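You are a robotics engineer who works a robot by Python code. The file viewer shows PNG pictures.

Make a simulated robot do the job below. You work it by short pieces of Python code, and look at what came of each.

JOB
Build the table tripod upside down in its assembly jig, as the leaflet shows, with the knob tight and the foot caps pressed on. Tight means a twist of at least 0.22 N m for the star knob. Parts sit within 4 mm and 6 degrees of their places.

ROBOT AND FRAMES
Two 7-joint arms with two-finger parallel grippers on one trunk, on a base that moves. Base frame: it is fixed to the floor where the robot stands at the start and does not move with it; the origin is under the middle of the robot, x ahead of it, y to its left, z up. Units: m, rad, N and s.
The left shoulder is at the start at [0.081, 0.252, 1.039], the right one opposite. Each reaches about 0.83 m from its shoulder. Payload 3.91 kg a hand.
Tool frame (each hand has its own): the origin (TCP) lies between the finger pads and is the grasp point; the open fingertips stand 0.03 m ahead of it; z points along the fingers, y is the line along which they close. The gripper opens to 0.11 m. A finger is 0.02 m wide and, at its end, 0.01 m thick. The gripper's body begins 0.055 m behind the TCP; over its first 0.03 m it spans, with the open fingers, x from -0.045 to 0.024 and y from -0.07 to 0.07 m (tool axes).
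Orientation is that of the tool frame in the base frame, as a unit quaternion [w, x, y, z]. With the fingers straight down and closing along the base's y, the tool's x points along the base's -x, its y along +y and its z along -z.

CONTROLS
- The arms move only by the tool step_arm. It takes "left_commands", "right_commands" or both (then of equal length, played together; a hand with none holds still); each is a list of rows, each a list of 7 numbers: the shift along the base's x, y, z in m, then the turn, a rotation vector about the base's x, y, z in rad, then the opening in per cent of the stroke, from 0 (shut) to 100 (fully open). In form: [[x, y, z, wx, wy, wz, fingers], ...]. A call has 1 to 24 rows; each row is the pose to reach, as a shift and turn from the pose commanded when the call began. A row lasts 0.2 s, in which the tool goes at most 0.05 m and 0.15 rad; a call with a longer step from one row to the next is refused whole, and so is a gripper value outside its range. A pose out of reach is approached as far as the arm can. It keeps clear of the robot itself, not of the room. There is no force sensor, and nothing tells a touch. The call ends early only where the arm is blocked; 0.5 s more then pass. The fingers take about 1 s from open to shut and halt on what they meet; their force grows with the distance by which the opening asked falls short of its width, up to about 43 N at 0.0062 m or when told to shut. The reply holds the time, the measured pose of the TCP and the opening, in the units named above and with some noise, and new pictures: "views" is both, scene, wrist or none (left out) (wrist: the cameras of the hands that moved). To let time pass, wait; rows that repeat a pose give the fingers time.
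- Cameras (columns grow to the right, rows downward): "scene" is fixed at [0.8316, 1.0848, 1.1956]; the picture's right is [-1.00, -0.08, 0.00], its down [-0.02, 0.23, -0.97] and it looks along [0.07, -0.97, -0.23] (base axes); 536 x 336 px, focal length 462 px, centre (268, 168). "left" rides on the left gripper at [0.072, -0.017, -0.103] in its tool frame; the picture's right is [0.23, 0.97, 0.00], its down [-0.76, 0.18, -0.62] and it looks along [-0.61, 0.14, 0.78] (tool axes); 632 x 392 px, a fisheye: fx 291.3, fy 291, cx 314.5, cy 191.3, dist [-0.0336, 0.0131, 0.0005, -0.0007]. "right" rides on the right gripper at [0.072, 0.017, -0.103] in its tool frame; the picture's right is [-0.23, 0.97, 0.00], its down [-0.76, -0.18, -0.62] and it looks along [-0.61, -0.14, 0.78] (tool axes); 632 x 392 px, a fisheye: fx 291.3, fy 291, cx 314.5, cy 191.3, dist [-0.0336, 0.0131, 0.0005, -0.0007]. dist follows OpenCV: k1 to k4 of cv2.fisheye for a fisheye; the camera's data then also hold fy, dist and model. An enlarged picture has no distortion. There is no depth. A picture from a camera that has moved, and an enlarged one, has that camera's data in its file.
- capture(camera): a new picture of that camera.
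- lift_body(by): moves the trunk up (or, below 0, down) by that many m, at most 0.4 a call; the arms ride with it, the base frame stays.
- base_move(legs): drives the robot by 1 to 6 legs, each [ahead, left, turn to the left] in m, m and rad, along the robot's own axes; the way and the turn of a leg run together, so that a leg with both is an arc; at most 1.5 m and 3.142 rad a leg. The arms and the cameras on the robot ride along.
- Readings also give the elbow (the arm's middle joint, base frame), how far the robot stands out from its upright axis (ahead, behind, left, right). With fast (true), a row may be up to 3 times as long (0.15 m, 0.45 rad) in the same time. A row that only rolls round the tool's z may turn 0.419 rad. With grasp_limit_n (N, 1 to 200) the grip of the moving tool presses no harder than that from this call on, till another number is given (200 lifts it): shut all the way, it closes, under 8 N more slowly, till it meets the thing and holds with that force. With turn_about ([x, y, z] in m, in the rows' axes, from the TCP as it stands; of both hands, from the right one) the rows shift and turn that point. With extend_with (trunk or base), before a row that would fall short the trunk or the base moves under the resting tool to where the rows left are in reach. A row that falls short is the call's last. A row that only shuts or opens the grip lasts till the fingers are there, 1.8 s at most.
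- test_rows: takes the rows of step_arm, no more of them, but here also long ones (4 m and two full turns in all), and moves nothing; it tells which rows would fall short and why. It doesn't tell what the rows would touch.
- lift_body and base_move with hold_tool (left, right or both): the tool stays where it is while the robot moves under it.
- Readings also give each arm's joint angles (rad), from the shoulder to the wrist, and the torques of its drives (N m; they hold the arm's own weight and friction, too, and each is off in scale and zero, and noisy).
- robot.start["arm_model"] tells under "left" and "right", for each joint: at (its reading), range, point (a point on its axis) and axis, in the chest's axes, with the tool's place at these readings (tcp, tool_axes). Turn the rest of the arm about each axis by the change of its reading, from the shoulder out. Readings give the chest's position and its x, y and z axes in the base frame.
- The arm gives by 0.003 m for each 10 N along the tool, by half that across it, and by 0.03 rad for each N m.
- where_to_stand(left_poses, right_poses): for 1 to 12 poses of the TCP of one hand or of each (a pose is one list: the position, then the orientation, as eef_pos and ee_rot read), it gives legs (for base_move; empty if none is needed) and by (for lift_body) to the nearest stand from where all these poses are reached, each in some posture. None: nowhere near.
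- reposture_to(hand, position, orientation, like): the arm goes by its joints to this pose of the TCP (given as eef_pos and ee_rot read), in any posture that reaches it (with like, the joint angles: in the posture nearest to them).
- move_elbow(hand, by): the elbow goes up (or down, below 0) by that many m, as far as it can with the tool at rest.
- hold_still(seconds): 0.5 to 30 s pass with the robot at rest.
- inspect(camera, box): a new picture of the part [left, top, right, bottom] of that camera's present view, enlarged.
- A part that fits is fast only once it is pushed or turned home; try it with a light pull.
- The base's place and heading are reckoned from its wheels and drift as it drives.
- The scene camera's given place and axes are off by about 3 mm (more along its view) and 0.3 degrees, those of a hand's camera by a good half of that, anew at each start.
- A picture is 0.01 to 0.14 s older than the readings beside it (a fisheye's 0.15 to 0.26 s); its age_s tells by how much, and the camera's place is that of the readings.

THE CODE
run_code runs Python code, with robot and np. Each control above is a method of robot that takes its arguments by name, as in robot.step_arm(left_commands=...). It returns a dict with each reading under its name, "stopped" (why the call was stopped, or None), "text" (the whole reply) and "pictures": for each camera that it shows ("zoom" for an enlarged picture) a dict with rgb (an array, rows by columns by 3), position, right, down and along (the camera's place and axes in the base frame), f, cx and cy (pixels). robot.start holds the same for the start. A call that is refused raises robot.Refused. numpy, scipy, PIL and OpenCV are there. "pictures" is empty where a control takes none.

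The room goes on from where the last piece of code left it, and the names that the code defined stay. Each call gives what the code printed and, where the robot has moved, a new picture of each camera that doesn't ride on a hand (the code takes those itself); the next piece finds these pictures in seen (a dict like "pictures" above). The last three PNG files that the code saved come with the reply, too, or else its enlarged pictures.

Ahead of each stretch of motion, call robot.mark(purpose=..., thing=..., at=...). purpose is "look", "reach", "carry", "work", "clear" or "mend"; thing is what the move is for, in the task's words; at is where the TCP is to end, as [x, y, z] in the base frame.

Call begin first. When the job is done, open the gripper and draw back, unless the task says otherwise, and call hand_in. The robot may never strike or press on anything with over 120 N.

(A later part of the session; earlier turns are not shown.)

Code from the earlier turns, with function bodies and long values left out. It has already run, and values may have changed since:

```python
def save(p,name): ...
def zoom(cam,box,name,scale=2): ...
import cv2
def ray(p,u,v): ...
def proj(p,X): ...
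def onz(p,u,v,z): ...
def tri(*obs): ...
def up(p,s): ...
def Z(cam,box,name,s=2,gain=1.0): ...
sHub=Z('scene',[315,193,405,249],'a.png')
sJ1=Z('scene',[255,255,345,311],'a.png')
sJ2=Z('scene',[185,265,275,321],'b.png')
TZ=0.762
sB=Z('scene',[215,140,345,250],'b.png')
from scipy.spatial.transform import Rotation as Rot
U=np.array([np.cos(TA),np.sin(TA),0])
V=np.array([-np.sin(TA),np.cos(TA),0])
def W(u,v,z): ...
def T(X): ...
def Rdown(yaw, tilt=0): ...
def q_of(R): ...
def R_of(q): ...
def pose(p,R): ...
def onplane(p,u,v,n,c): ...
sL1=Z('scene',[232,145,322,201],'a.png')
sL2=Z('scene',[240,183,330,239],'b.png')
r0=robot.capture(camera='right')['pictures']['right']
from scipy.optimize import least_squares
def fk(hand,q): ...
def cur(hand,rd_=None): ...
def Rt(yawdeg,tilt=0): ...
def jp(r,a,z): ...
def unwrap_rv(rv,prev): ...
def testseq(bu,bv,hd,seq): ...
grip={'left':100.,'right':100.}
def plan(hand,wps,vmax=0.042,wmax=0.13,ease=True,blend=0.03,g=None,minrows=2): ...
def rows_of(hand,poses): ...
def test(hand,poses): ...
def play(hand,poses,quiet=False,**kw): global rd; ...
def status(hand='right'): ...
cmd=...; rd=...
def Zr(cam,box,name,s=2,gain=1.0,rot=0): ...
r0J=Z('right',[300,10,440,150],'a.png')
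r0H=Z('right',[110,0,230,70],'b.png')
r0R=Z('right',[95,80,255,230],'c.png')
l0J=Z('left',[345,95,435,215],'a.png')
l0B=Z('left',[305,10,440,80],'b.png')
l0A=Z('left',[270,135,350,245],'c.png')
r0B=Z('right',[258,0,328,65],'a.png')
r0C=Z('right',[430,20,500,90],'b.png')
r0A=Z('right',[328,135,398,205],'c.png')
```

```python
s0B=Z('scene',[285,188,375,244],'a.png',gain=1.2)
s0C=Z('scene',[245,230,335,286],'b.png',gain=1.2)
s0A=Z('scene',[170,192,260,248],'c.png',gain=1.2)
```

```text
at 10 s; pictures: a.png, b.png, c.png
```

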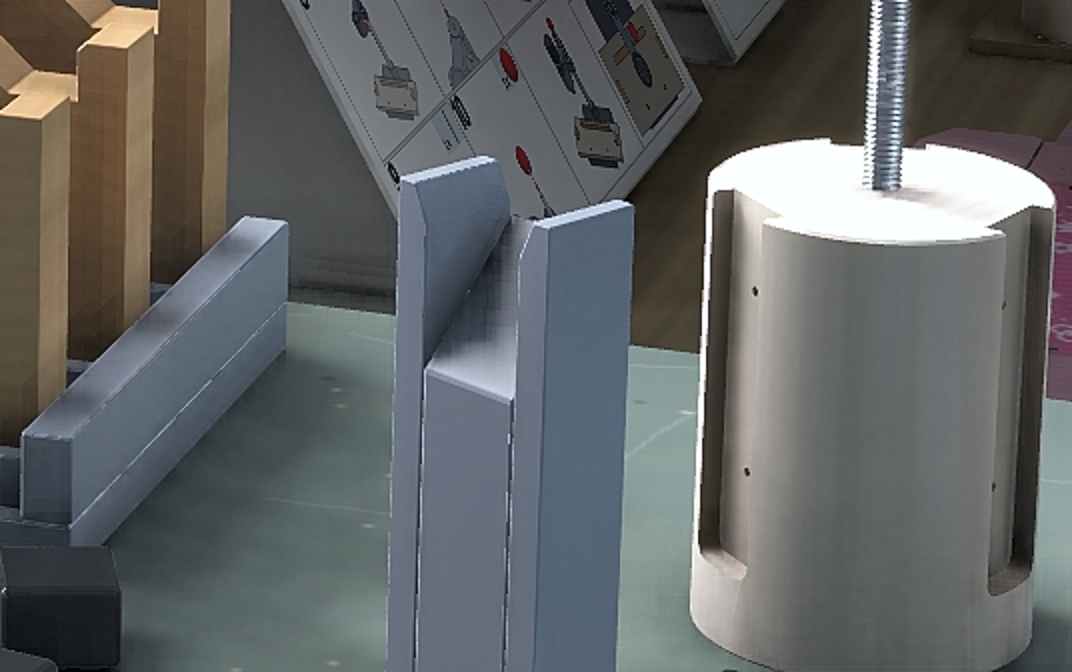

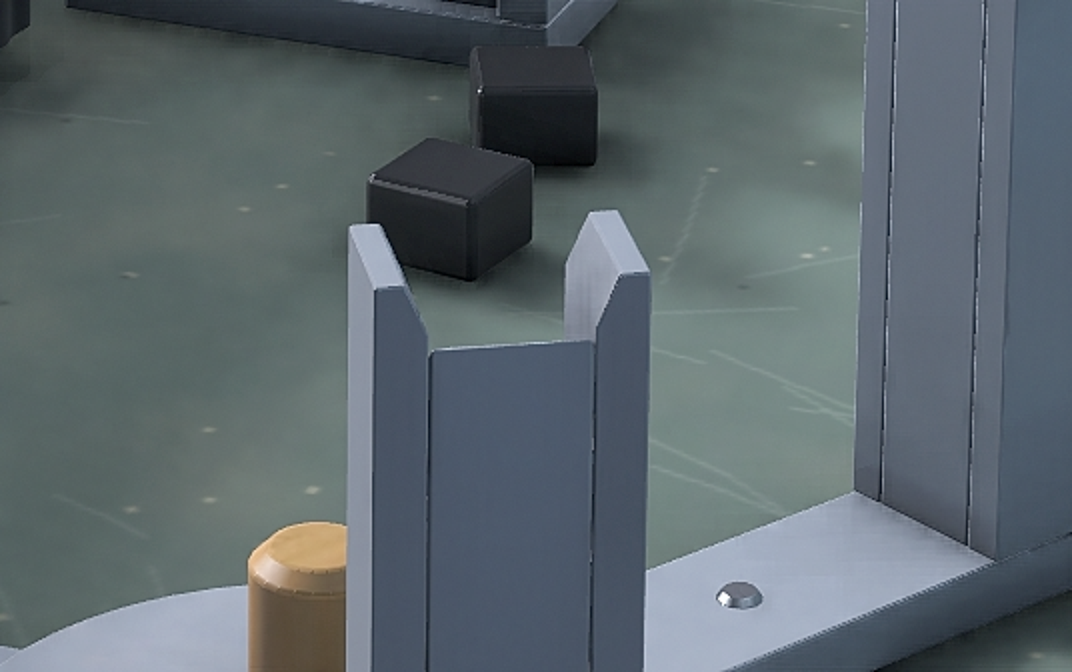

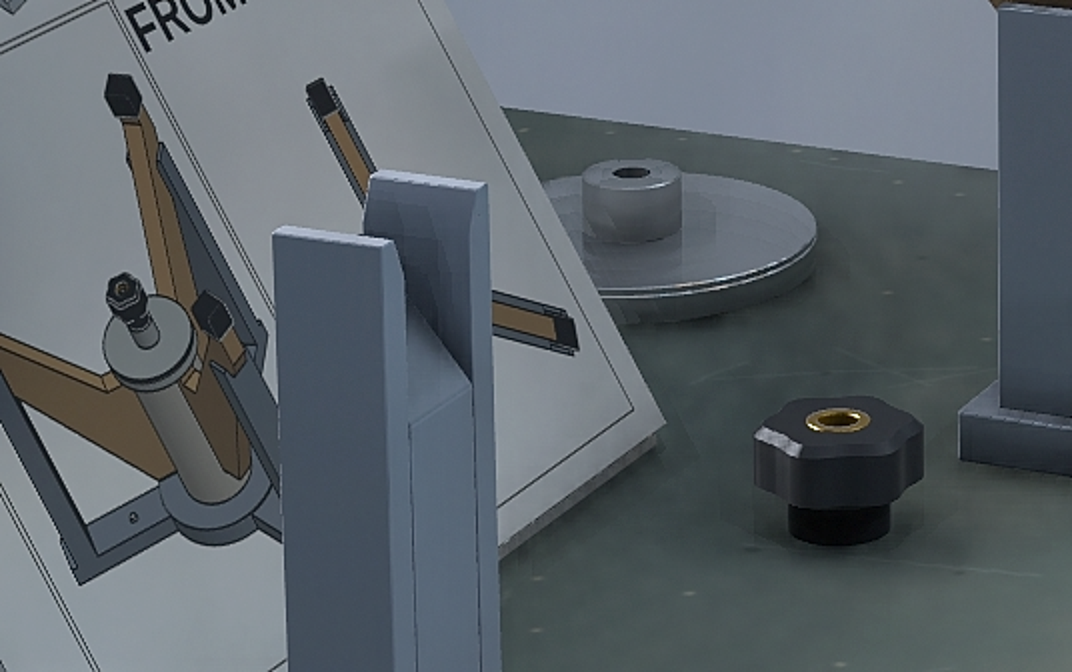

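```python
OBS=[]
def ob(p,cam,**pts):
    p['cam']=cam
    for k,(u,v) in pts.items(): OBS.append((p,k,float(u),float(v)))
ob(r0A,'right',A_IR=(480,934),A_IL=(871,955),A_OR=(446,1105),A_OL=(826,1124))
ob(s0A,'scene',A_OL=(273,235),A_IL=(385,247),A_OR=(377,171),A_IR=(487,183),knob=(837,419))
ob(l0A,'left',A_IR=(409,117),C_IL=(364,760),C_OL=(334,950),C_OR=(292,1113))
ob(r0B,'right',B_OR=(526,402),B_IR=(765,585),B_OL=(299,861),B_IL=(526,1024),B_bIR=(830,418),B_bIL=(673,745),B_end=(615,242),B_scr=(1078,838))
ob(s0B,'scene',B_IL=(400,179),B_OL=(484,156),B_IR=(547,227),B_OR=(634,205),h2on=(763,222),h2in=(781,217),h2if=(733,190),h2of=(714,192),h1on=(1005,234),h1if=(1032,207),h1of=(1052,209),hd1=(755,290),hd2=(747,471))
ob(l0B,'left',B_OR=(133,509),B_IR=(105,651),B_IL=(92,679),B_bIR=(970,884),B_bIL=(888,892),B_end=(1033,712),B_scr=(835,1145),L1_rR=(381,321),L1_rL=(371,386),L2_rR=(414,121),L2_rL=(405,183),L2_IR=(30,401),L2_IL=(21,457),L2_OL=(14,499),L3_IR=(62,233),L3_IL=(52,287),L3_OL=(44,333),knob=(472,917),t_a=(1105,1098),t_b=(1131,1011),t_c=(1045,1045))
ob(sJ1,'scene',B_bIL=(737,193),B_bIR=(878,262),B_end=(980,225),B_scr=(621,291),t_a=(957,489),t_b=(1001,460),t_c=(876,416))
ob(r0C,'right',C_IL=(705,703),C_OL=(917,605),C_IR=(719,1032),C_OR=(919,947))
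ob(s0C,'scene',C_OR=(374,290),C_IR=(350,226),C_OL=(650,273),C_IL=(617,211))
ob(r0J,'right',peg=(550,714),A_scr=(461,1040),C_scr=(922,480),t_a=(339,62),t_b=(283,30),t_c=(237,165))
ob(l0J,'left',peg=(389,589),A_scr=(400,758),C_scr=(690,1117))
ob(sJ2,'scene',A_scr=(515,235))
ob(r0H,'right',h2on=(622,703),h2in=(596,681),h2of=(570,777),h2if=(546,754),h1on=(468,381),h1of=(338,323),h1if=(341,355),hd1=(622,709),hd2=(720,694),t_d=(336,266),t_e=(461,258),t_f=(512,181),t_g=(831,411),stud=(241,574))
ob(sHub,'scene',t_d=(770,498),t_e=(766,546),t_f=(818,580),t_g=(611,657))
ob(sB,'scene',stud=(1024,279))
ob(r0R,'right',L1_rR=(621,522),L1_rL=(691,526),L2_rR=(401,508),L2_rL=(473,511),L3_rR=(178,492),L3_rL=(251,496),L2_IR=(393,1029),L2_IL=(463,1032),L2_OL=(487,1081),L2_OR=(417,1078),L3_IR=(174,1020),L3_IL=(244,1022),L3_OL=(276,1071),L3_OR=(204,1068),knob=(1042,730))
ob(sL2,'scene',L1_rR=(606,157),L1_rL=(576,178),L2_rR=(689,87),L2_rL=(661,108),L3_rR=(766,22),L3_rL=(743,42))
ob(sL1,'scene',L2_OL=(199,148),L2_IL=(275,154),L2_IR=(304,137),L2_OR=(230,131),L3_OL=(300,100),L3_IL=(372,106),L3_IR=(401,90),L3_OR=(329,85))
DEL={c:np.zeros(6) for c in ('scene','left','right')}
def cor(p,cam=None,d=None):
    if d is None: d=DEL[cam or p['cam']]
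    M=np.array([p['right'],p['down'],p['along']]).T
    u_,_,v_=np.linalg.svd(M); M=u_@v_
    M2=M@Rot.from_rotvec(d[3:]).as_matrix()
    q=dict(p); q['position']=np.array(p['position'])+M@d[:3]; q['right'],q['down'],q['along']=M2.T
    return q
PT={}
SIG={'scene':[.006]*3+[.007]*3,'left':[.0022]*3+[.004]*3,'right':[.0016]*3+[.003]*3}
def BA(show=True):
    global TZ
    from collections import Counter
    cnt=Counter(k for _,k,_,_ in OBS); names=[k for k in cnt if cnt[k]>1]
    for k in names:
        if k not in PT: PT[k]=tri(*[(cor(p),u,v) for p,kk,u,v in OBS if kk==k])[0]
    idx={k:i for i,k in enumerate(names)}; cams=list(DEL)
    groups={}
    for p,k,u,v in OBS:
        if k in idx: groups.setdefault(id(p),(p,[],[],[])); g=groups[id(p)]; g[1].append(idx[k]); g[2].append((u,v)); g[3].append(k)
    poses=sorted({tuple(g[0]['position']) for g in groups.values() if g[0]['cam']!='scene'}); pi={k:i for i,k in enumerate(poses)}
    n0=19; n1=n0+6*len(poses)
    tp=[idx[k] for k in names if k.startswith('t_')]
    def res(x,det=False):
        X=x[n1:].reshape(-1,3); r=[]; D=[]
        for p,ii,uv,ks in groups.values():
            d=x[6*cams.index(p['cam']):][:6].copy()
            if p['cam']!='scene': d=d+x[n0+6*pi[tuple(p['position'])]:][:6]
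            e=proj(cor(p,d=d),X[ii])-np.array(uv); r.append(e.ravel()/1.5)
            if det: D+=[(round(float(np.hypot(*ee)),1),p['cam'],k) for ee,k in zip(e,ks)]
        if det: return D
        for i,c in enumerate(cams): r.append(x[6*i:6*i+6]/np.array(SIG[c]))
        r.append((x[n0:n1].reshape(-1,6)/np.array([.0002]*3+[.0004]*3)).ravel())
        r.append((X[tp,2]-x[18])/0.0001)
        return np.concatenate(r)
    x0=np.concatenate([DEL[c] for c in cams]+[[TZ],np.zeros(n1-n0)]+[PT[k] for k in names])
    s=least_squares(res,x0,loss='soft_l1',x_scale=0.001,max_nfev=30)
    x=s.x; cov=np.linalg.inv(s.jac.T@s.jac); sd=np.sqrt(np.diag(cov))
    for i,c in enumerate(cams): DEL[c]=x[6*i:6*i+6].copy()
    TZ=x[18]
    for k in names: PT[k]=x[n1+3*idx[k]:][:3].copy()
    D=sorted(res(x,True),reverse=True)
    print('rms',np.sqrt(np.mean([d[0]**2 for d in D])),'worst',D[:6],'TZ',TZ,sd[18])
    for i,c in enumerate(cams): print(c,'mm',DEL[c][:3]*1e3,'deg',np.degrees(DEL[c][3:]),'sd',sd[6*i:6*i+3]*1e3)
    print('pose devs',np.round(x[n0:n1].reshape(-1,6)*1e3,2).tolist())
    if show:
        for k in names: print(k,T(PT[k]),end='; ')
BA()
```

```text
rms 1.9551014999227023 worst [(11.5, 'right', 'B_bIL'), (8.3, 'left', 'C_OL'), (7.6, 'left', 'B_bIL'), (6.4, 'right', 'C_OL'), (4.7, 'scene', 'B_bIL'), (4.6, 'left', 'C_OR')] TZ 0.7616968221154896 0.0027972941598998417
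scene mm [-8.034  -1.6725 -8.7132] deg [ 0.0056  0.0494 -0.12  ] sd [2.7029 1.8224 4.6663]
left mm [-1.2795 -0.7619  0.2041] deg [ 0.0122 -0.2145  0.0526] sd [2.0178 1.7601 1.7486]
right mm [-0.0995 -0.9183  0.4188] deg [ 0.0683 -0.0834 -0.1397] sd [1.45   1.8161 1.4217]
pose devs [[-0.01, -0.01, 0.0, 0.0, -0.03, 0.01], [-0.0, -0.01, 0.01, 0.02, -0.02, -0.03]]
A_IR [0.8961 0.5362 0.9208]; A_IL [0.8959 0.5707 0.921 ]; A_OR [0.9161 0.5362 0.9203]; A_OL [0.9158 0.5708 0.9205]; knob [0.9482 0.2887 0.7867]; C_IL [0.682  0.6623 0.9205]; C_OL [0.6724 0.6797 0.9207]; C_OR [0.7027 0.6961 0.9204]; B_OR [0.6707 0.4317 0.9206]; B_IR [0.6805 0.4488 0.9206]; B_OL [0.7003 0.4143 0.9205]; B_IL [0.7102 0.4312 0.9204]; B_bIR [0.681  0.4487 0.7731]; B_bIL [0.7101 0.4329 0.7733]; B_end [0.6679 0.4266 0.7722]; B_scr [0.717  0.4772 0.7744]; h2on [0.6862 0.2345 0.856 ]; h2in [0.683  0.231  0.8564]; h2if [0.6959 0.2162 0.8562]; h2of [0.6993 0.2196 0.8563]; h1on [0.6395 0.2252 0.8562]; h1if [0.6374 0.2039 0.8558]; h1of [0.6332 0.2059 0.8564]; hd1 [0.6892 0.2234 0.8377]; hd2 [0.6891 0.2237 0.7987]; L1_rR [0.8404 0.2128 0.8593]; L1_rL [0.8407 0.2313 0.8594]; L2_rR [0.8403 0.1546 0.8591]; L2_rL [0.8404 0.1731 0.859 ]; L2_IR [0.956  0.1542 0.9421]; L2_IL [0.9555 0.1733 0.942 ]; L2_OL [0.9745 0.172  0.9417]; L3_IR [0.9554 0.0961 0.9422]; L3_IL [0.9553 0.1148 0.942 ]; L3_OL [0.9738 0.1143 0.942 ]; t_a [0.6547 0.4987 0.7617]; t_b [0.6503 0.4869 0.7617]; t_c [0.6727 0.4798 0.7617]; C_IR [0.7122 0.6793 0.9206]; peg [0.762  0.5549 0.8103]; A_scr [0.853  0.5541 0.7744]; C_scr [0.7182 0.6332 0.7741]; t_d [0.6208 0.1475 0.7617]; t_e [0.6178 0.1749 0.7617]; t_f [0.6051 0.1907 0.7617]; t_g [0.6381 0.2465 0.7617]; stud [0.6675 0.2045 0.9019]; L3_rR [0.8394 0.0969 0.8595]; L3_rL [0.8392 0.116  0.8597]; L2_OR [0.9751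 0.1527 0.9417]; L3_OR [0.9743 0.0948 0.9419];
at 10 s; pictures: none, as the robot has not moved
```

```python
OBS[:]=[o for o in OBS if not(o[1]=='B_bIL' or (o[1]=='C_OL' and o[0]['cam']=='left'))]
BA(False)
hp={k:T(onz(cor(r0H),u,v,PT['h2in'][2]))[:2] for k,(u,v) in dict(a=(622,703),b=(570,777),c=(468,381),d=(338,323),e=(223,536),f=(300,667)).items()}
hc=np.mean(list(hp.values()),0); print(hc,[np.linalg.norm(x-hc) for x in hp.values()])
print([np.degrees(np.arctan2(*((hp[a]+hp[b])/2-hc)[::-1])) for a,b in ('ab','cd','ef')])
pg=W(hc[0],hc[1],0.856)
pl=plan('right',[(pg+W(0.006,0.004,0.11),Rt(41),90),(pg,Rt(41),90)],blend=0.04)
print(len(pl),test('right',pl))
def mark(purpose,thing,at): robot.mark(purpose=purpose,thing=thing,at=[float(x) for x in at])
if 'every row' in test('right',pl):
    mark('reach','hub',pg); play('right',pl)
    Rr=robot.capture(camera='right')['pictures']['right']; save(up(Rr,2),'r.png')
    r1H=Z('right',[230,60,420,260],'a.png')
```

```text
rms 1.107379935966263 worst [(4.4, 'scene', 'B_bIR'), (3.9, 'right', 'peg'), (3.2, 'left', 'B_IL'), (2.7, 'left', 'L3_OL'), (2.6, 'left', 'C_OR'), (2.2, 'scene', 'B_IR')] TZ 0.7614528851710028 0.0028774760251069308
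scene mm [-7.9818 -1.9526 -8.9696] deg [-0.0124  0.0344 -0.1261] sd [2.7212 1.8736 4.7231]
left mm [-1.4775 -0.7132  0.085 ] deg [ 0.0079 -0.1718  0.0468] sd [2.0852 1.7626 1.7513]
right mm [-0.1424 -0.9448  0.5265] deg [ 0.045  -0.0998 -0.1489] sd [1.4573 1.8353 1.4514]
pose devs [[-0.01, -0.01, 0.0, 0.0, -0.02, 0.01], [-0.0, -0.01, 0.01, 0.01, -0.03, -0.04]]
[0.6681 0.2047] [np.float64(0.034930657321674594), np.float64(0.03475437274399418), np.float64(0.03486865457746589), np.float64(0.034725945812900436), np.float64(0.03507833421770762), np.float64(0.034718814180823114)]
[np.float64(41.66613232450133), np.float64(161.44835295048355), np.float64(-78.60251009106393)]
12 every row is in reach
t=12.9 right T[0.6698 0.2056 0.8533] err_mm[ 1.7  0.8 -2.7] rot_deg[-0.11  0.2   0.17] w=0.0991 q=[1.37, 1.564, -1.592, 2.323, -1.99, 1.168, -2.721] tau=[5.63, 7.44, 4.41, 2.4, -0.11, -0.04, -0.04] elbowT[ 0.5304 -0.0326  1.1787]
at 13 s; pictures: scene, r.png, a.png
```

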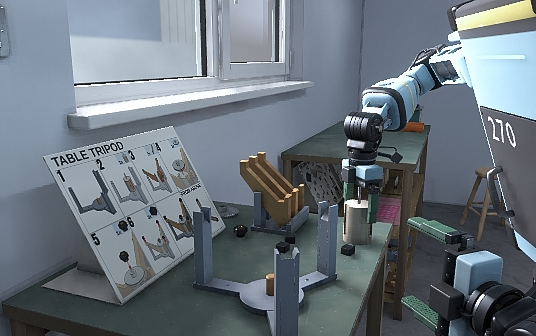

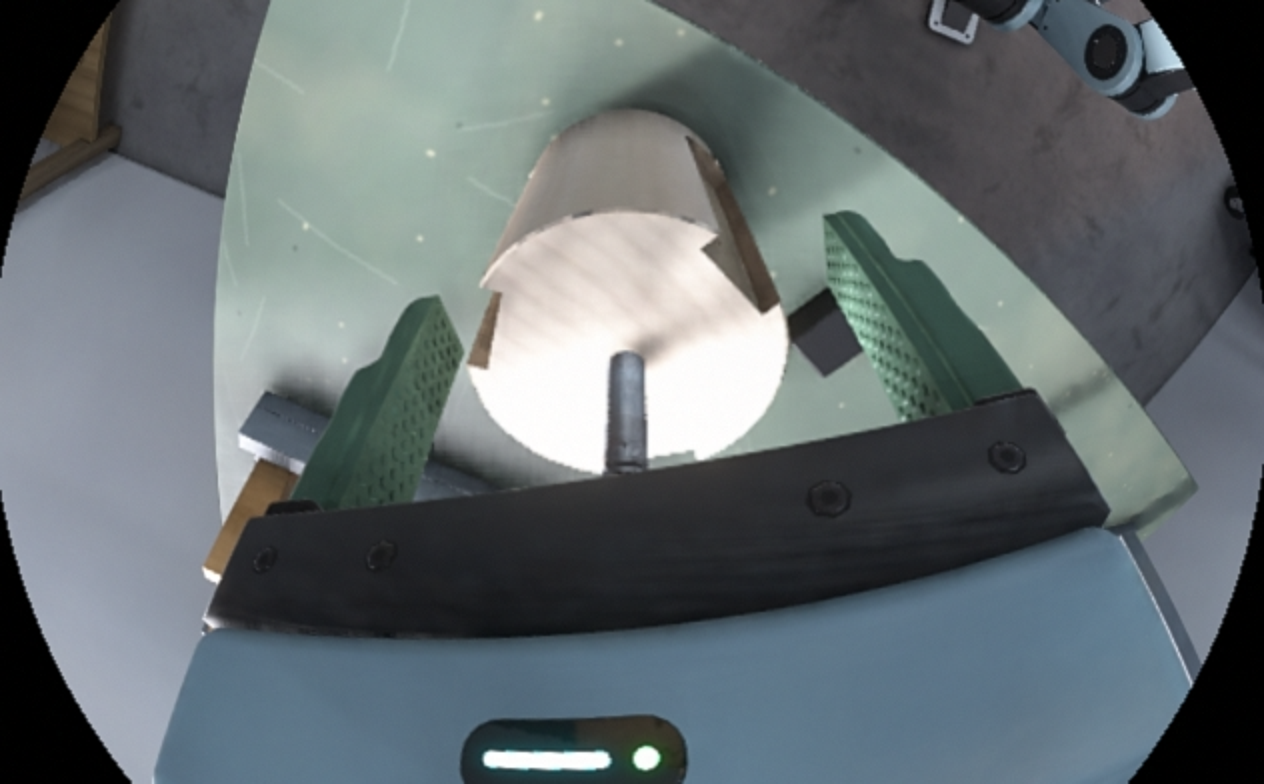

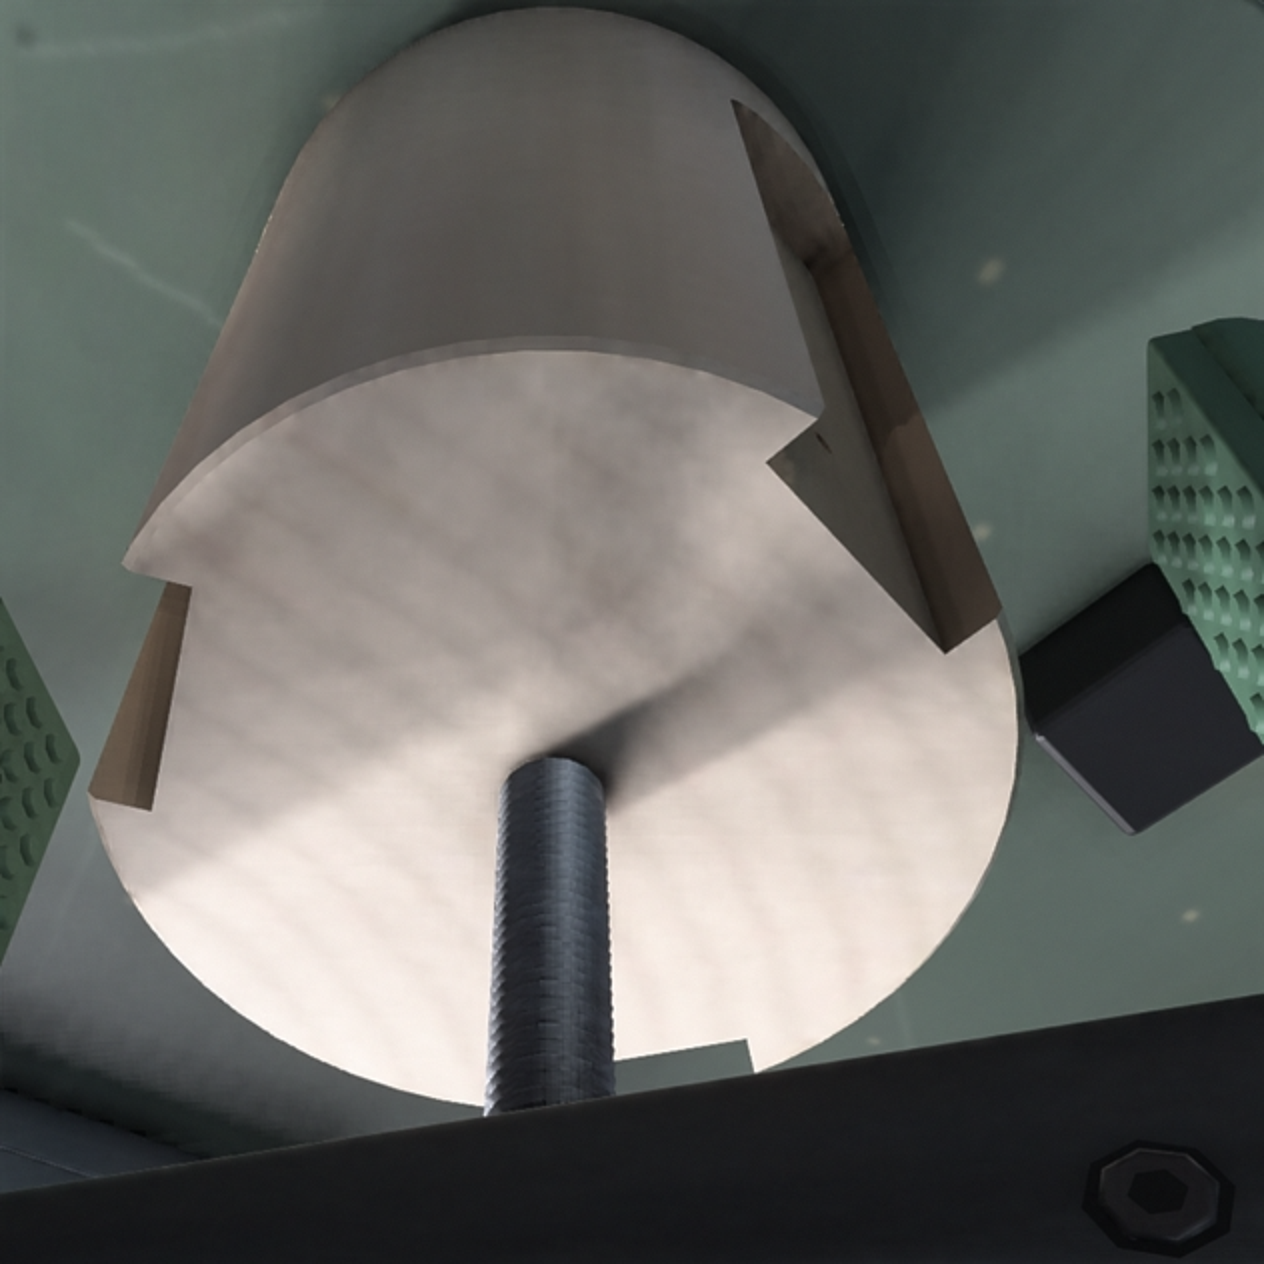

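```python
from scipy import ndimage as ndi
def ortho(p,z,u0,u1,v0,v1,res=0.00025):
    uu,vv=np.meshgrid(np.arange(u0,u1,res),np.arange(v0,v1,res),indexing='ij')
    X=uu[...,None]*U+vv[...,None]*V+np.array([0,0,z])
    pc=cor(p); m=proj(pc,X.reshape(-1,3)).reshape(uu.shape+(2,)).astype(np.float32)
    fr=(X-pc['position'])@pc['along']>0.02
    H,Wd=p['rgb'].shape[:2]
    ok=fr&(m[...,0]>3)&(m[...,0]<Wd-4)&(m[...,1]>3)&(m[...,1]<H-4)
    return cv2.remap(np.asarray(p['rgb']).astype(np.uint8),m[...,0],m[...,1],cv2.INTER_LINEAR),ok
SP={}
def specks(p,cam,tol=0.002,thr=0.035):
    p['cam']=cam; res=0.00025
    H,Wd=p['rgb'].shape[:2]; cs=[]
    for u,v in [(0,0),(Wd,0),(0,H),(Wd,H)]:
        o,d=ray(cor(p),u,v); d=d.copy(); d[2]=min(d[2],-0.05); cs.append(T(o+d*(TZ-o[2])/d[2]))
    cs=np.array(cs); u0=max(0.61,cs[:,0].min());u1=min(1.15,cs[:,0].max());v0=max(0.06,cs[:,1].min());v1=min(0.74,cs[:,1].max())
    if u1-u0<0.02 or v1-v0<0.02: return 0
    im,ok=ortho(p,TZ,u0,u1,v0,v1); f=im.astype(np.float32)
    g=np.log(f[...,0]+f[...,1]+30)
    s1=ndi.gaussian_filter(g,3.0); dog=s1-ndi.gaussian_filter(g,8)
    bg=np.stack([ndi.gaussian_filter(f[...,i],10) for i in range(3)],-1)
    green=(bg[...,1]>bg[...,0]*1.01)&(bg[...,1]>bg[...,2]*1.01)
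    ok=ndi.minimum_filter(ok,29)&green
    mx=(dog==ndi.maximum_filter(dog,15))&(dog>thr)&ok
    n=0
    for i,j in zip(*np.nonzero(mx)):
        if i<15 or j<15 or i>g.shape[0]-16 or j>g.shape[1]-16: continue
        w=s1[i-14:i+15,j-14:j+15]; yy,xx=np.mgrid[-14:15,-14:15]; rr=np.hypot(yy,xx); ring=w[(rr>11)&(rr<14)]
        amp=s1[i,j]-np.median(ring)
        if ring.max()-ring.min()>0.75*amp: continue
        ww=np.clip(w-np.median(ring)-0.4*amp,0,None)*(rr<10)
        di=(ww*yy).sum()/ww.sum(); dj=(ww*xx).sum()/ww.sum()
        X=W(u0+(i+di)*res,v0+(j+dj)*res,TZ); uv=proj(cor(p),X)
        for k in SP:
            if k in PT: SP[k]=PT[k]
        best=min(SP,key=lambda k:np.linalg.norm(SP[k][:2]-X[:2])) if SP else None
        if best is None or np.linalg.norm(SP[best][:2]-X[:2])>tol: best='t_%d'%len(SP); SP[best]=X
        else: n+=1
        OBS.append((p,best,float(uv[0]),float(uv[1])))
    return n,int(mx.sum())
ob(r1H,'right',h1of=(818,419),h1if=(767,462),h1in=(946,653),h1on=(997,617),h3oa=(127,569),h3ia=(191,587),h3ib=(152,810),h3ob=(92,795),h2in=(746,1040))
ob(r0H,'right',h1in=(465,411),h3oa=(223,536),h3ib=(318,662),h3ob=(300,667))
r1a=Z('right',[110,0,300,190],'a.png'); r1b=Z('right',[300,0,500,120],'b.png')
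for p in (r0J,r0H,r0R,r0B,r0A,r0C,r1a,r1b,r1H): print(specks(p,'right'),end=' ')
for p in (sJ1,sJ2,s0C,sHub): print(specks(p,'scene'),end=' ')
print(specks(l0B,'left'))
import time; t0=time.time(); BA(False); print(time.time()-t0)
```

```text
(0, 152) (0, 82) (8, 302) (2, 16) (0, 15) (1, 15) (1, 48) (2, 52) (1, 43) (4, 31) (7, 10) (14, 28) (3, 63) (10, 67)
code25:61: RuntimeWarning: invalid value encountered in sqrt
  x=s.x; cov=np.linalg.inv(s.jac.T@s.jac); sd=np.sqrt(np.diag(cov))
rms 2.9478575700657017 worst [(20.5, 'right', 'h1of'), (20.5, 'right', 'h1if'), (20.0, 'right', 'h1on'), (12.5, 'right', 'h2in'), (8.7, 'right', 'h3ob'), (7.6, 'right', 'h3oa')] TZ 0.7614528851710028 0.0002964827117509252
scene mm [-7.9818 -1.9526 -8.9696] deg [-0.0124  0.0344 -0.1261] sd [   nan    nan 0.4826]
left mm [-1.4775 -0.7132  0.085 ] deg [ 0.0079 -0.1718  0.0468] sd [0.3921 0.3941 0.5137]
right mm [-0.1424 -0.9448  0.5265] deg [ 0.045  -0.0998 -0.1489] sd [0.0073    nan 0.1882]
pose devs [[0.0, 0.0, 0.0, 0.0, 0.0, 0.0], [0.0, 0.0, 0.0, 0.0, 0.0, 0.0], [0.0, 0.0, 0.0, 0.0, 0.0, 0.0]]
1.421973466873169
at 13 s; pictures: a.png, b.png
```

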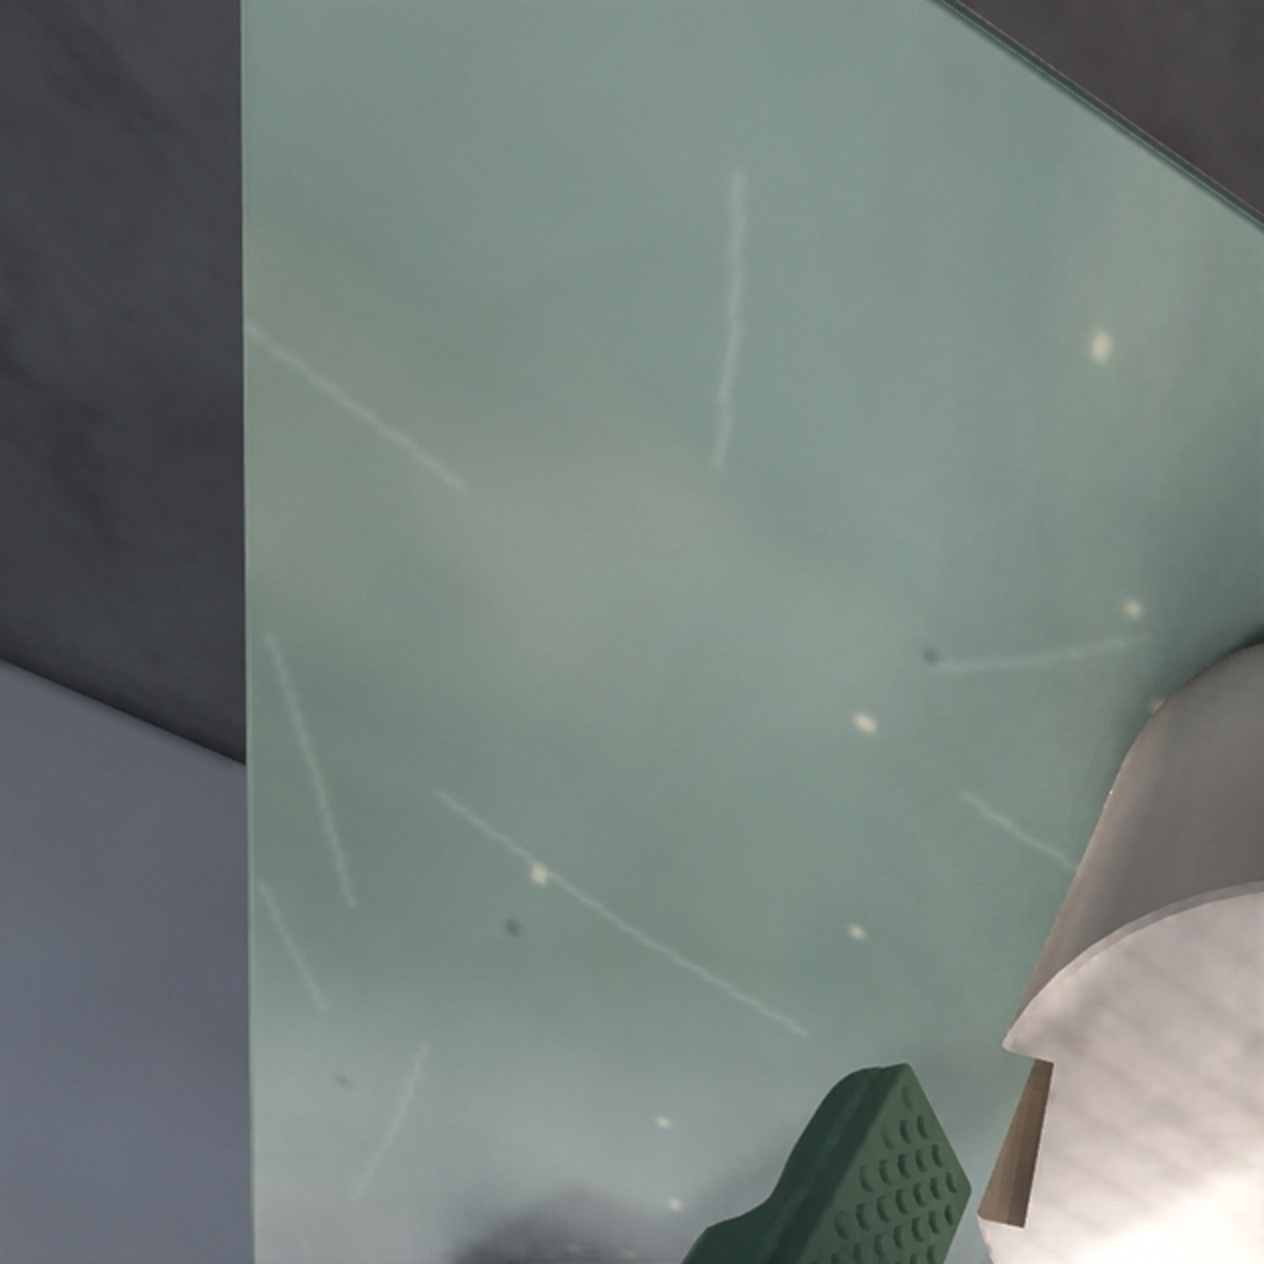

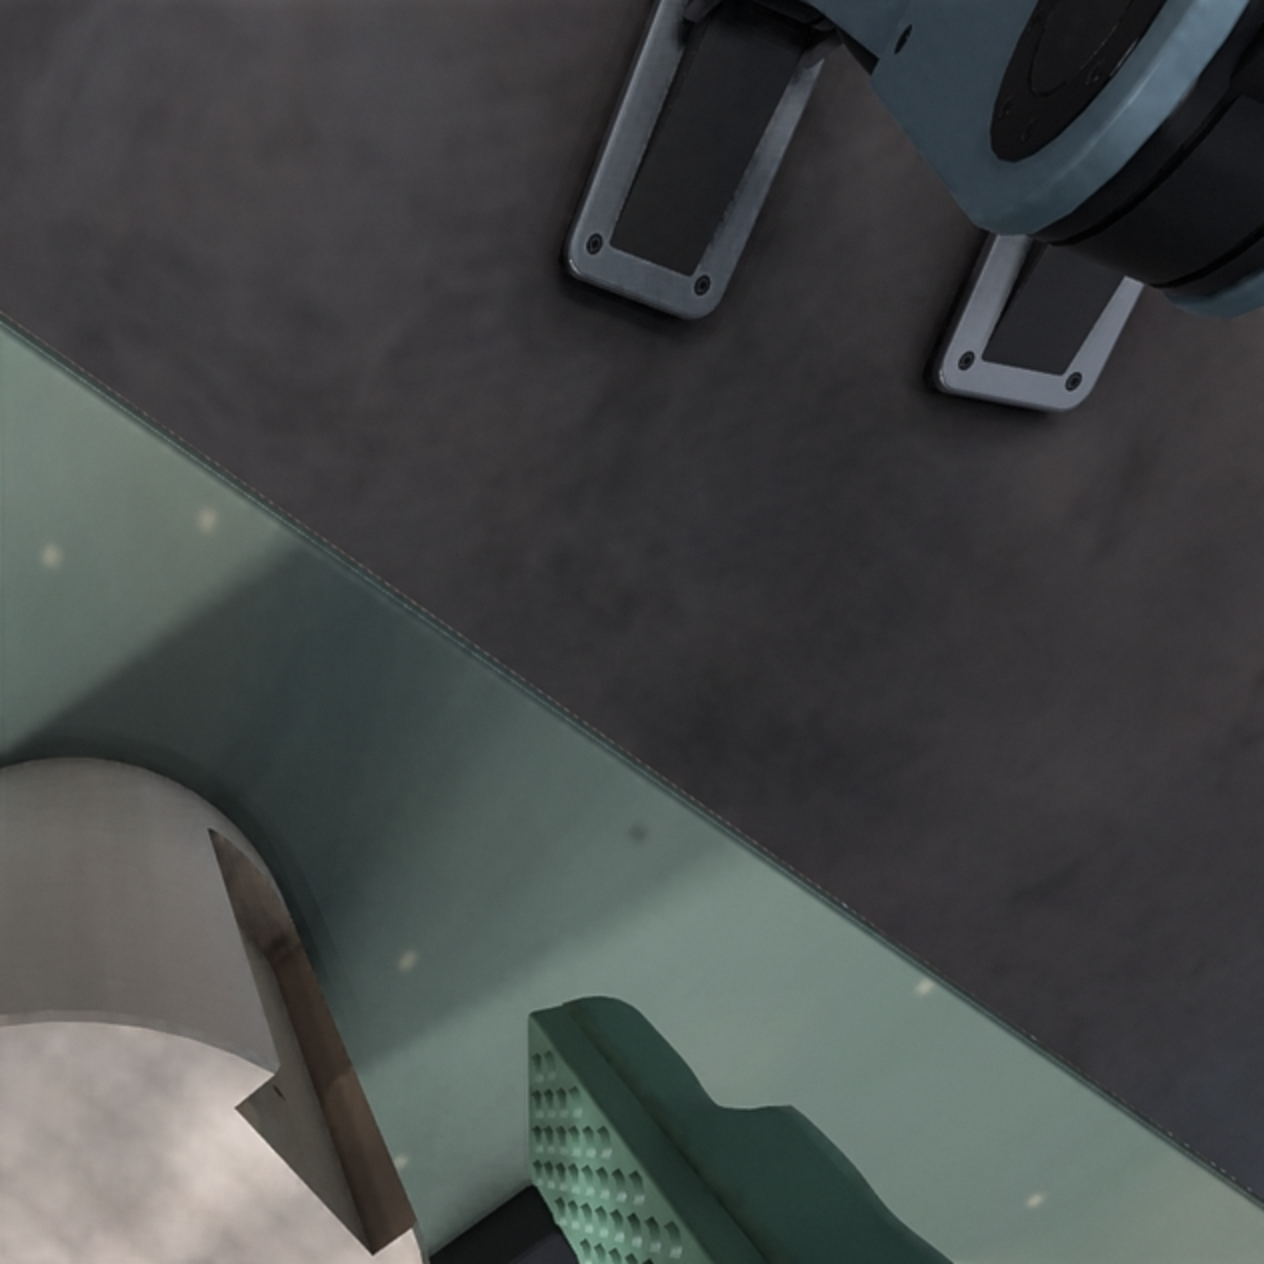

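```python
POSEDEV={}
def BA(show=False,iters=6,ps=(.0003,.0006),drop=6):
    global TZ
    from collections import Counter
    cnt=Counter(k for _,k,_,_ in OBS); names=[k for k in cnt if cnt[k]>1]
    for k in names:
        if k not in PT: PT[k]=SP[k].copy() if k in SP else tri(*[(cor(p),u,v) for p,kk,u,v in OBS if kk==k])[0]
    idx={k:i for i,k in enumerate(names)}; cams=list(DEL); groups={}
    for p,k,u,v in OBS:
        if k in idx: g=groups.setdefault(id(p),(p,[],[],[])); g[1].append(idx[k]); g[2].append((u,v)); g[3].append(k)
    poses=[]
    for g in groups.values():
        k=tuple(g[0]['position'])
        if g[0]['cam']!='scene' and k not in poses: poses.append(k)
    n0=19; n1=n0+6*len(poses); N=n1+3*len(names)
    x=np.concatenate([DEL[c] for c in cams]+[[TZ],np.zeros(n1-n0)]+[PT[k] for k in names])
    for it in range(iters):
        Hh=np.zeros((N,N)); gg=np.zeros(N); D=[]; X=x[n1:].reshape(-1,3)
        for p,ii,uv,ks in groups.values():
            c0=6*cams.index(p['cam']); d=x[c0:c0+6].copy(); cols=[c0]
            if p['cam']!='scene': c1=n0+6*poses.index(tuple(p['position'])); d+=x[c1:c1+6]; cols.append(c1)
            pc=cor(p,d=d); e0=proj(pc,X[ii]); h=1e-6
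            Jc=np.stack([(proj(cor(p,d=d+h*np.eye(6)[j]),X[ii])-e0)/h for j in range(6)],-1)
            Jp=np.stack([(proj(pc,X[ii]+h*np.eye(3)[j])-e0)/h for j in range(3)],-1)
            for m,(i,k) in enumerate(zip(ii,ks)):
                e=e0[m]-np.array(uv[m]); en=np.hypot(*e); D.append((round(float(en),1),p['cam'],k))
                w=1/1.5**2*(1 if it==0 else 1/(1+(en/(6 if it<3 else 2.5))**2))
                cc=np.concatenate([np.arange(c,c+6) for c in cols]+[n1+3*i+np.arange(3)]); J=np.hstack([Jc[m]]*len(cols)+[Jp[m]])
                Hh[np.ix_(cc,cc)]+=w*J.T@J; gg[cc]+=w*J.T@e
        sg=np.concatenate([SIG[c] for c in cams]+[[1e3],([ps[0]]*3+[ps[1]]*3)*len(poses)])
        Hh[np.arange(n1),np.arange(n1)]+=1/sg**2; gg[:n1]+=x[:n1]/sg**2
        for k in names:
            if k.startswith('t_'):
                j=n1+3*idx[k]+2; w=1e8; r=x[j]-x[18]; Hh[j,j]+=w;Hh[18,18]+=w;Hh[j,18]-=w;Hh[18,j]-=w;gg[j]+=w*r;gg[18]-=w*r
        Hh[np.arange(n1,N),np.arange(n1,N)]+=1
        x=x-np.linalg.solve(Hh,gg)
    sd=np.sqrt(np.diag(np.linalg.inv(Hh)))
    for i,c in enumerate(cams): DEL[c]=x[6*i:6*i+6].copy()
    TZ=x[18]
    for k in names: PT[k]=x[n1+3*idx[k]:][:3].copy()
    for i,k in enumerate(poses): POSEDEV[k]=x[n0+6*i:n0+6*i+6].copy()
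    D.sort(reverse=True)
    print('n',len(D),'median',np.median([d[0] for d in D]),'worst',D[:5],'TZ',round(TZ,4),round(sd[18],4))
    for i,c in enumerate(cams): print(c,'mm',np.round(DEL[c][:3]*1e3,2),'deg',np.round(np.degrees(DEL[c][3:]),3),'sd',np.round(sd[6*i:6*i+3]*1e3,2))
    print('pose devs',np.round(x[n0:n1].reshape(-1,6)*1e3,2).tolist())
    if show:
        for k in names:
            if not k.startswith('t_'): print(k,T(PT[k]),end='; ')
BA()
def P_(*ks): return np.mean([T(PT[k]) for k in ks],0)
print(P_('h1of','h1on','h2on','h2of','h3oa','h3ob'),P_('A_scr','B_scr','C_scr'),P_('peg'),P_('stud'))
```

```text
n 221 median 0.5 worst [(1105.1, 'scene', 't_71'), (1104.7, 'scene', 't_71'), (5.2, 'scene', 'B_bIR'), (3.9, 'right', 'peg'), (3.6, 'left', 'B_IL')] TZ 0.762 0.0014
scene mm [-7.65 -2.02 -7.71] deg [-0.009 -0.041 -0.193] sd [1.83 1.36 1.7 ]
left mm [-1.91 -1.29  1.08] deg [-0.068 -0.153  0.044] sd [1.33 1.33 1.29]
right mm [ 0.25 -0.48  1.26] deg [ 0.019 -0.087 -0.226] sd [1.03 1.13 1.22]
pose devs [[-0.11, 0.05, -0.05, 0.2, -0.11, -0.19], [-0.04, -0.02, 0.02, -0.03, -0.06, 0.02], [0.12, -0.07, 0.09, -0.19, 0.04, 0.03]]
[0.6694 0.205  0.8566] [0.7637 0.5547 0.7744] [0.7632 0.5548 0.8103] [0.6689 0.2047 0.9022]
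at 13 s; pictures: none, as the robot has not moved
```

```python
OBS[:]=[o for o in OBS if o[1] not in ('t_71','B_bIR')]
def setgrip(g,hand='right',n=1,**kw):
    global rd
    rd=robot.step_arm(**{hand+'_commands':[[0,0,0,0,0,0,g]]*n},views='none',**kw); grip[hand]=g
    if rd['stopped']: print('STOPPED',rd['stopped'])
    status(hand)
mark('reach','hub',cur('right')[0])
setgrip(0)
r2H=Z('right',[230,60,420,260],'a.png'); r2H['cam']='right'
print(r2H['position'],r1H['position'])
```

```text
t=14.1 right T[0.6699 0.2059 0.8535] err_mm[ 1.8  1.2 -2.5] rot_deg[-0.11  0.2   0.17] w=0.0696 q=[1.37, 1.562, -1.59, 2.323, -1.988, 1.168, -2.719] tau=[4.48, 6.26, 4.74, 2.08, -0.1, -0.06, 0.02] elbowT[ 0.5304 -0.0326  1.1787]
[ 0.6275 -0.0109  0.9578] [ 0.6273 -0.0112  0.9576]
at 14 s; pictures: scene, a.png
```

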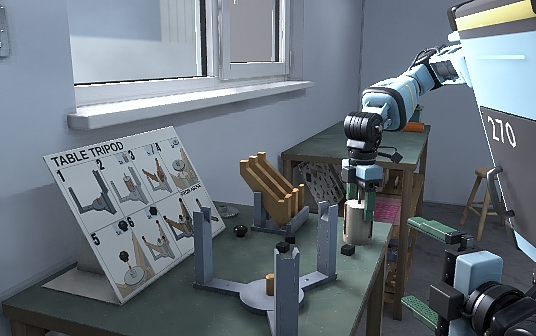

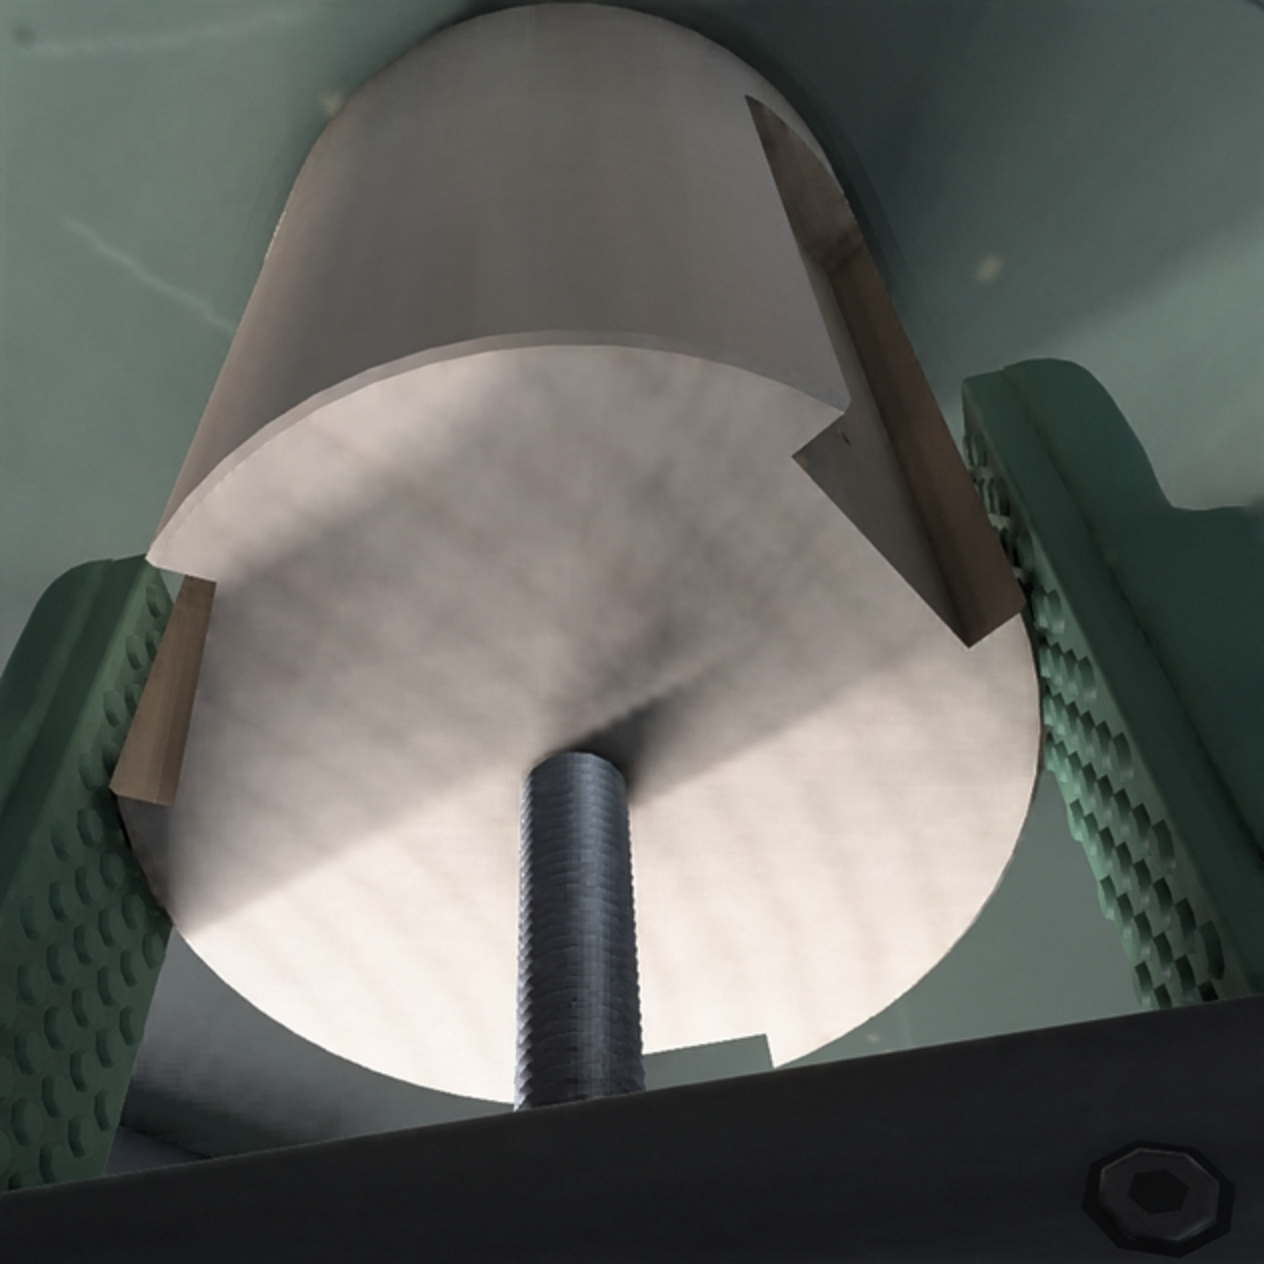

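```python
# camera mount from readings
def campose(p): 
    M=np.array([p['right'],p['down'],p['along']]).T; u_,_,v_=np.linalg.svd(M); return np.array(p['position']),Rot.from_matrix(u_@v_)
MS=[]
def addmount(p,r):
    c,Rc=campose(p); t,Rt_=cur('right',r); MS.append((Rt_.inv().apply(c-t),Rt_.inv()*Rc))
addmount(r0,{'right_eef_pos':[0.4019,-0.1603,0.9945],'right_ee_rot':[-0.001,-0.001,1.0,0.0]}); addmount(r0J,{'right_eef_pos':[0.8251,0.2376,1.1457],'right_ee_rot':[0.002,0.001,1.0,0.0]}); addmount(r2H,rd)
print([(m[0],m[1].as_rotvec()) for m in MS])
def toolpose(p):
    t=np.mean([m[0] for m in MS],0); Rm=Rot.concatenate([m[1] for m in MS]).mean()
    c,Rc=campose(p); R=Rc*Rm.inv(); return c-R.apply(t),R
def intool(p,X): t,R=toolpose(p); return R.inv().apply(np.asarray(X)-t)
c4=[onz(cor(r2H),u,v,0.8566) for u,v in [(793,456),(969,647),(215,581),(174,806),(766,1034)]]
def fit_hub(pts,ids):
    # ids: (slot index, side) ; slot direction = yaw+120*k ; inner corners
    def f(x):
        r=[]
        for X,(k,s) in zip(pts,ids):
            a=x[2]+k*2*np.pi/3; e=np.array([np.cos(a),np.sin(a)]); n=np.array([-e[1],e[0]])
            r+=list(T(X)[:2]-(x[:2]+e*x[3]+n*s*x[4]))
        return np.array(r)*1e3
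    s=least_squares(f,np.r_[np.mean([T(X)[:2] for X in pts],0),np.arctan2(*(T(pts[-1])[:2]-np.mean([T(X)[:2] for X in pts],0))[::-1]),0.029,0.01]); return s.x,np.abs(s.fun).max()
x,e=fit_hub(c4,[(1,1),(1,-1),(2,-1),(2,1),(0,1)]); print(x,np.degrees(x[2]),e)
print('hub in tool',intool(r2H,W(x[0],x[1],0.8566)))
t,R=toolpose(r2H); print(T(t),np.degrees((R*Rt(0).inv()).as_rotvec()))
hubyaw_rel=np.degrees(x[2])-np.degrees((R*Rt(0).inv()).as_rotvec()[2]); hub_t=intool(r2H,W(x[0],x[1],0.8566))
cmd['right']=(t,R)
JC=P_('A_scr','B_scr','C_scr')[:2]*0.5+P_('peg')[:2]*0.5
JY=np.mean([np.degrees(np.arctan2(*(P_(k+'_IL',k+'_IR',k+'_OL',k+'_OR')[:2]-P_(*[a+b for a in 'ABC' for b in ('_IL','_IR','_OL','_OR')])[:2])[::-1]))-a for k,a in (('A',0),('B',-120),('C',120))])
print(JC,JY,hubyaw_rel,P_(*[a+b for a in 'ABC' for b in ('_IL','_IR','_OL','_OR')]))
Rg=Rt(JY-hubyaw_rel)
ph=W(JC[0],JC[1],0.8103+0.008+0.0946)-Rg.apply(hub_t)
pl=plan('right',[(t+[0,0,0.055],R),(W(0.78,0.35,0.925),Rt(15)),(W(0.778,0.49,0.925),Rg),(ph,Rg)],blend=0.03)
print(len(pl),test('right',pl))
if 'every row' in test('right',pl):
    mark('carry','hub',ph); play('right',pl)
    r3=Z('right',[230,0,420,260],'r.png'); r3['cam']='right'; addmount(r3,rd)
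    l3=Z('left',[345,120,405,180],'l.png'); l3['cam']='left'
    s3=Z('scene',[228,245,318,301],'s.png',gain=1.2); s3['cam']='scene'
```

```text
[(array([ 0.0736,  0.0179, -0.1031]), array([-0.4791, -0.6043,  1.7254])), (array([ 0.0719,  0.0186, -0.1025]), array([-0.4773, -0.6027,  1.7227])), (array([ 0.0731,  0.0172, -0.104 ]), array([-0.478 , -0.6037,  1.7245]))]
[0.6686 0.2066 0.7271 0.0288 0.01  ] 41.662599284043736 0.0901382457754174
hub in tool [ 0.0003  0.0021 -0.0023]
[0.6702 0.2052 0.8543] [ 0.0303  0.2306 41.1564]
[0.7635 0.5547] -0.3851013798390714 0.5061945319334384 [0.7638 0.5547 0.9207]
13 every row is in reach
t=17.2 right T[0.7597 0.553  0.9116] err_mm[-4.   0.4  1. ] rot_deg[-0.36  0.07 -0.14] w=0.0 q=[1.667, 0.456, -1.51, 1.74, -1.812, 1.562, -1.555] tau=[15.24, 0.53, 6.9, 1.6, -0.1, -0.25, -0.03] elbowT[0.7319 0.2451 1.1145]
at 17 s; pictures: scene, r.png, l.png, s.png
```

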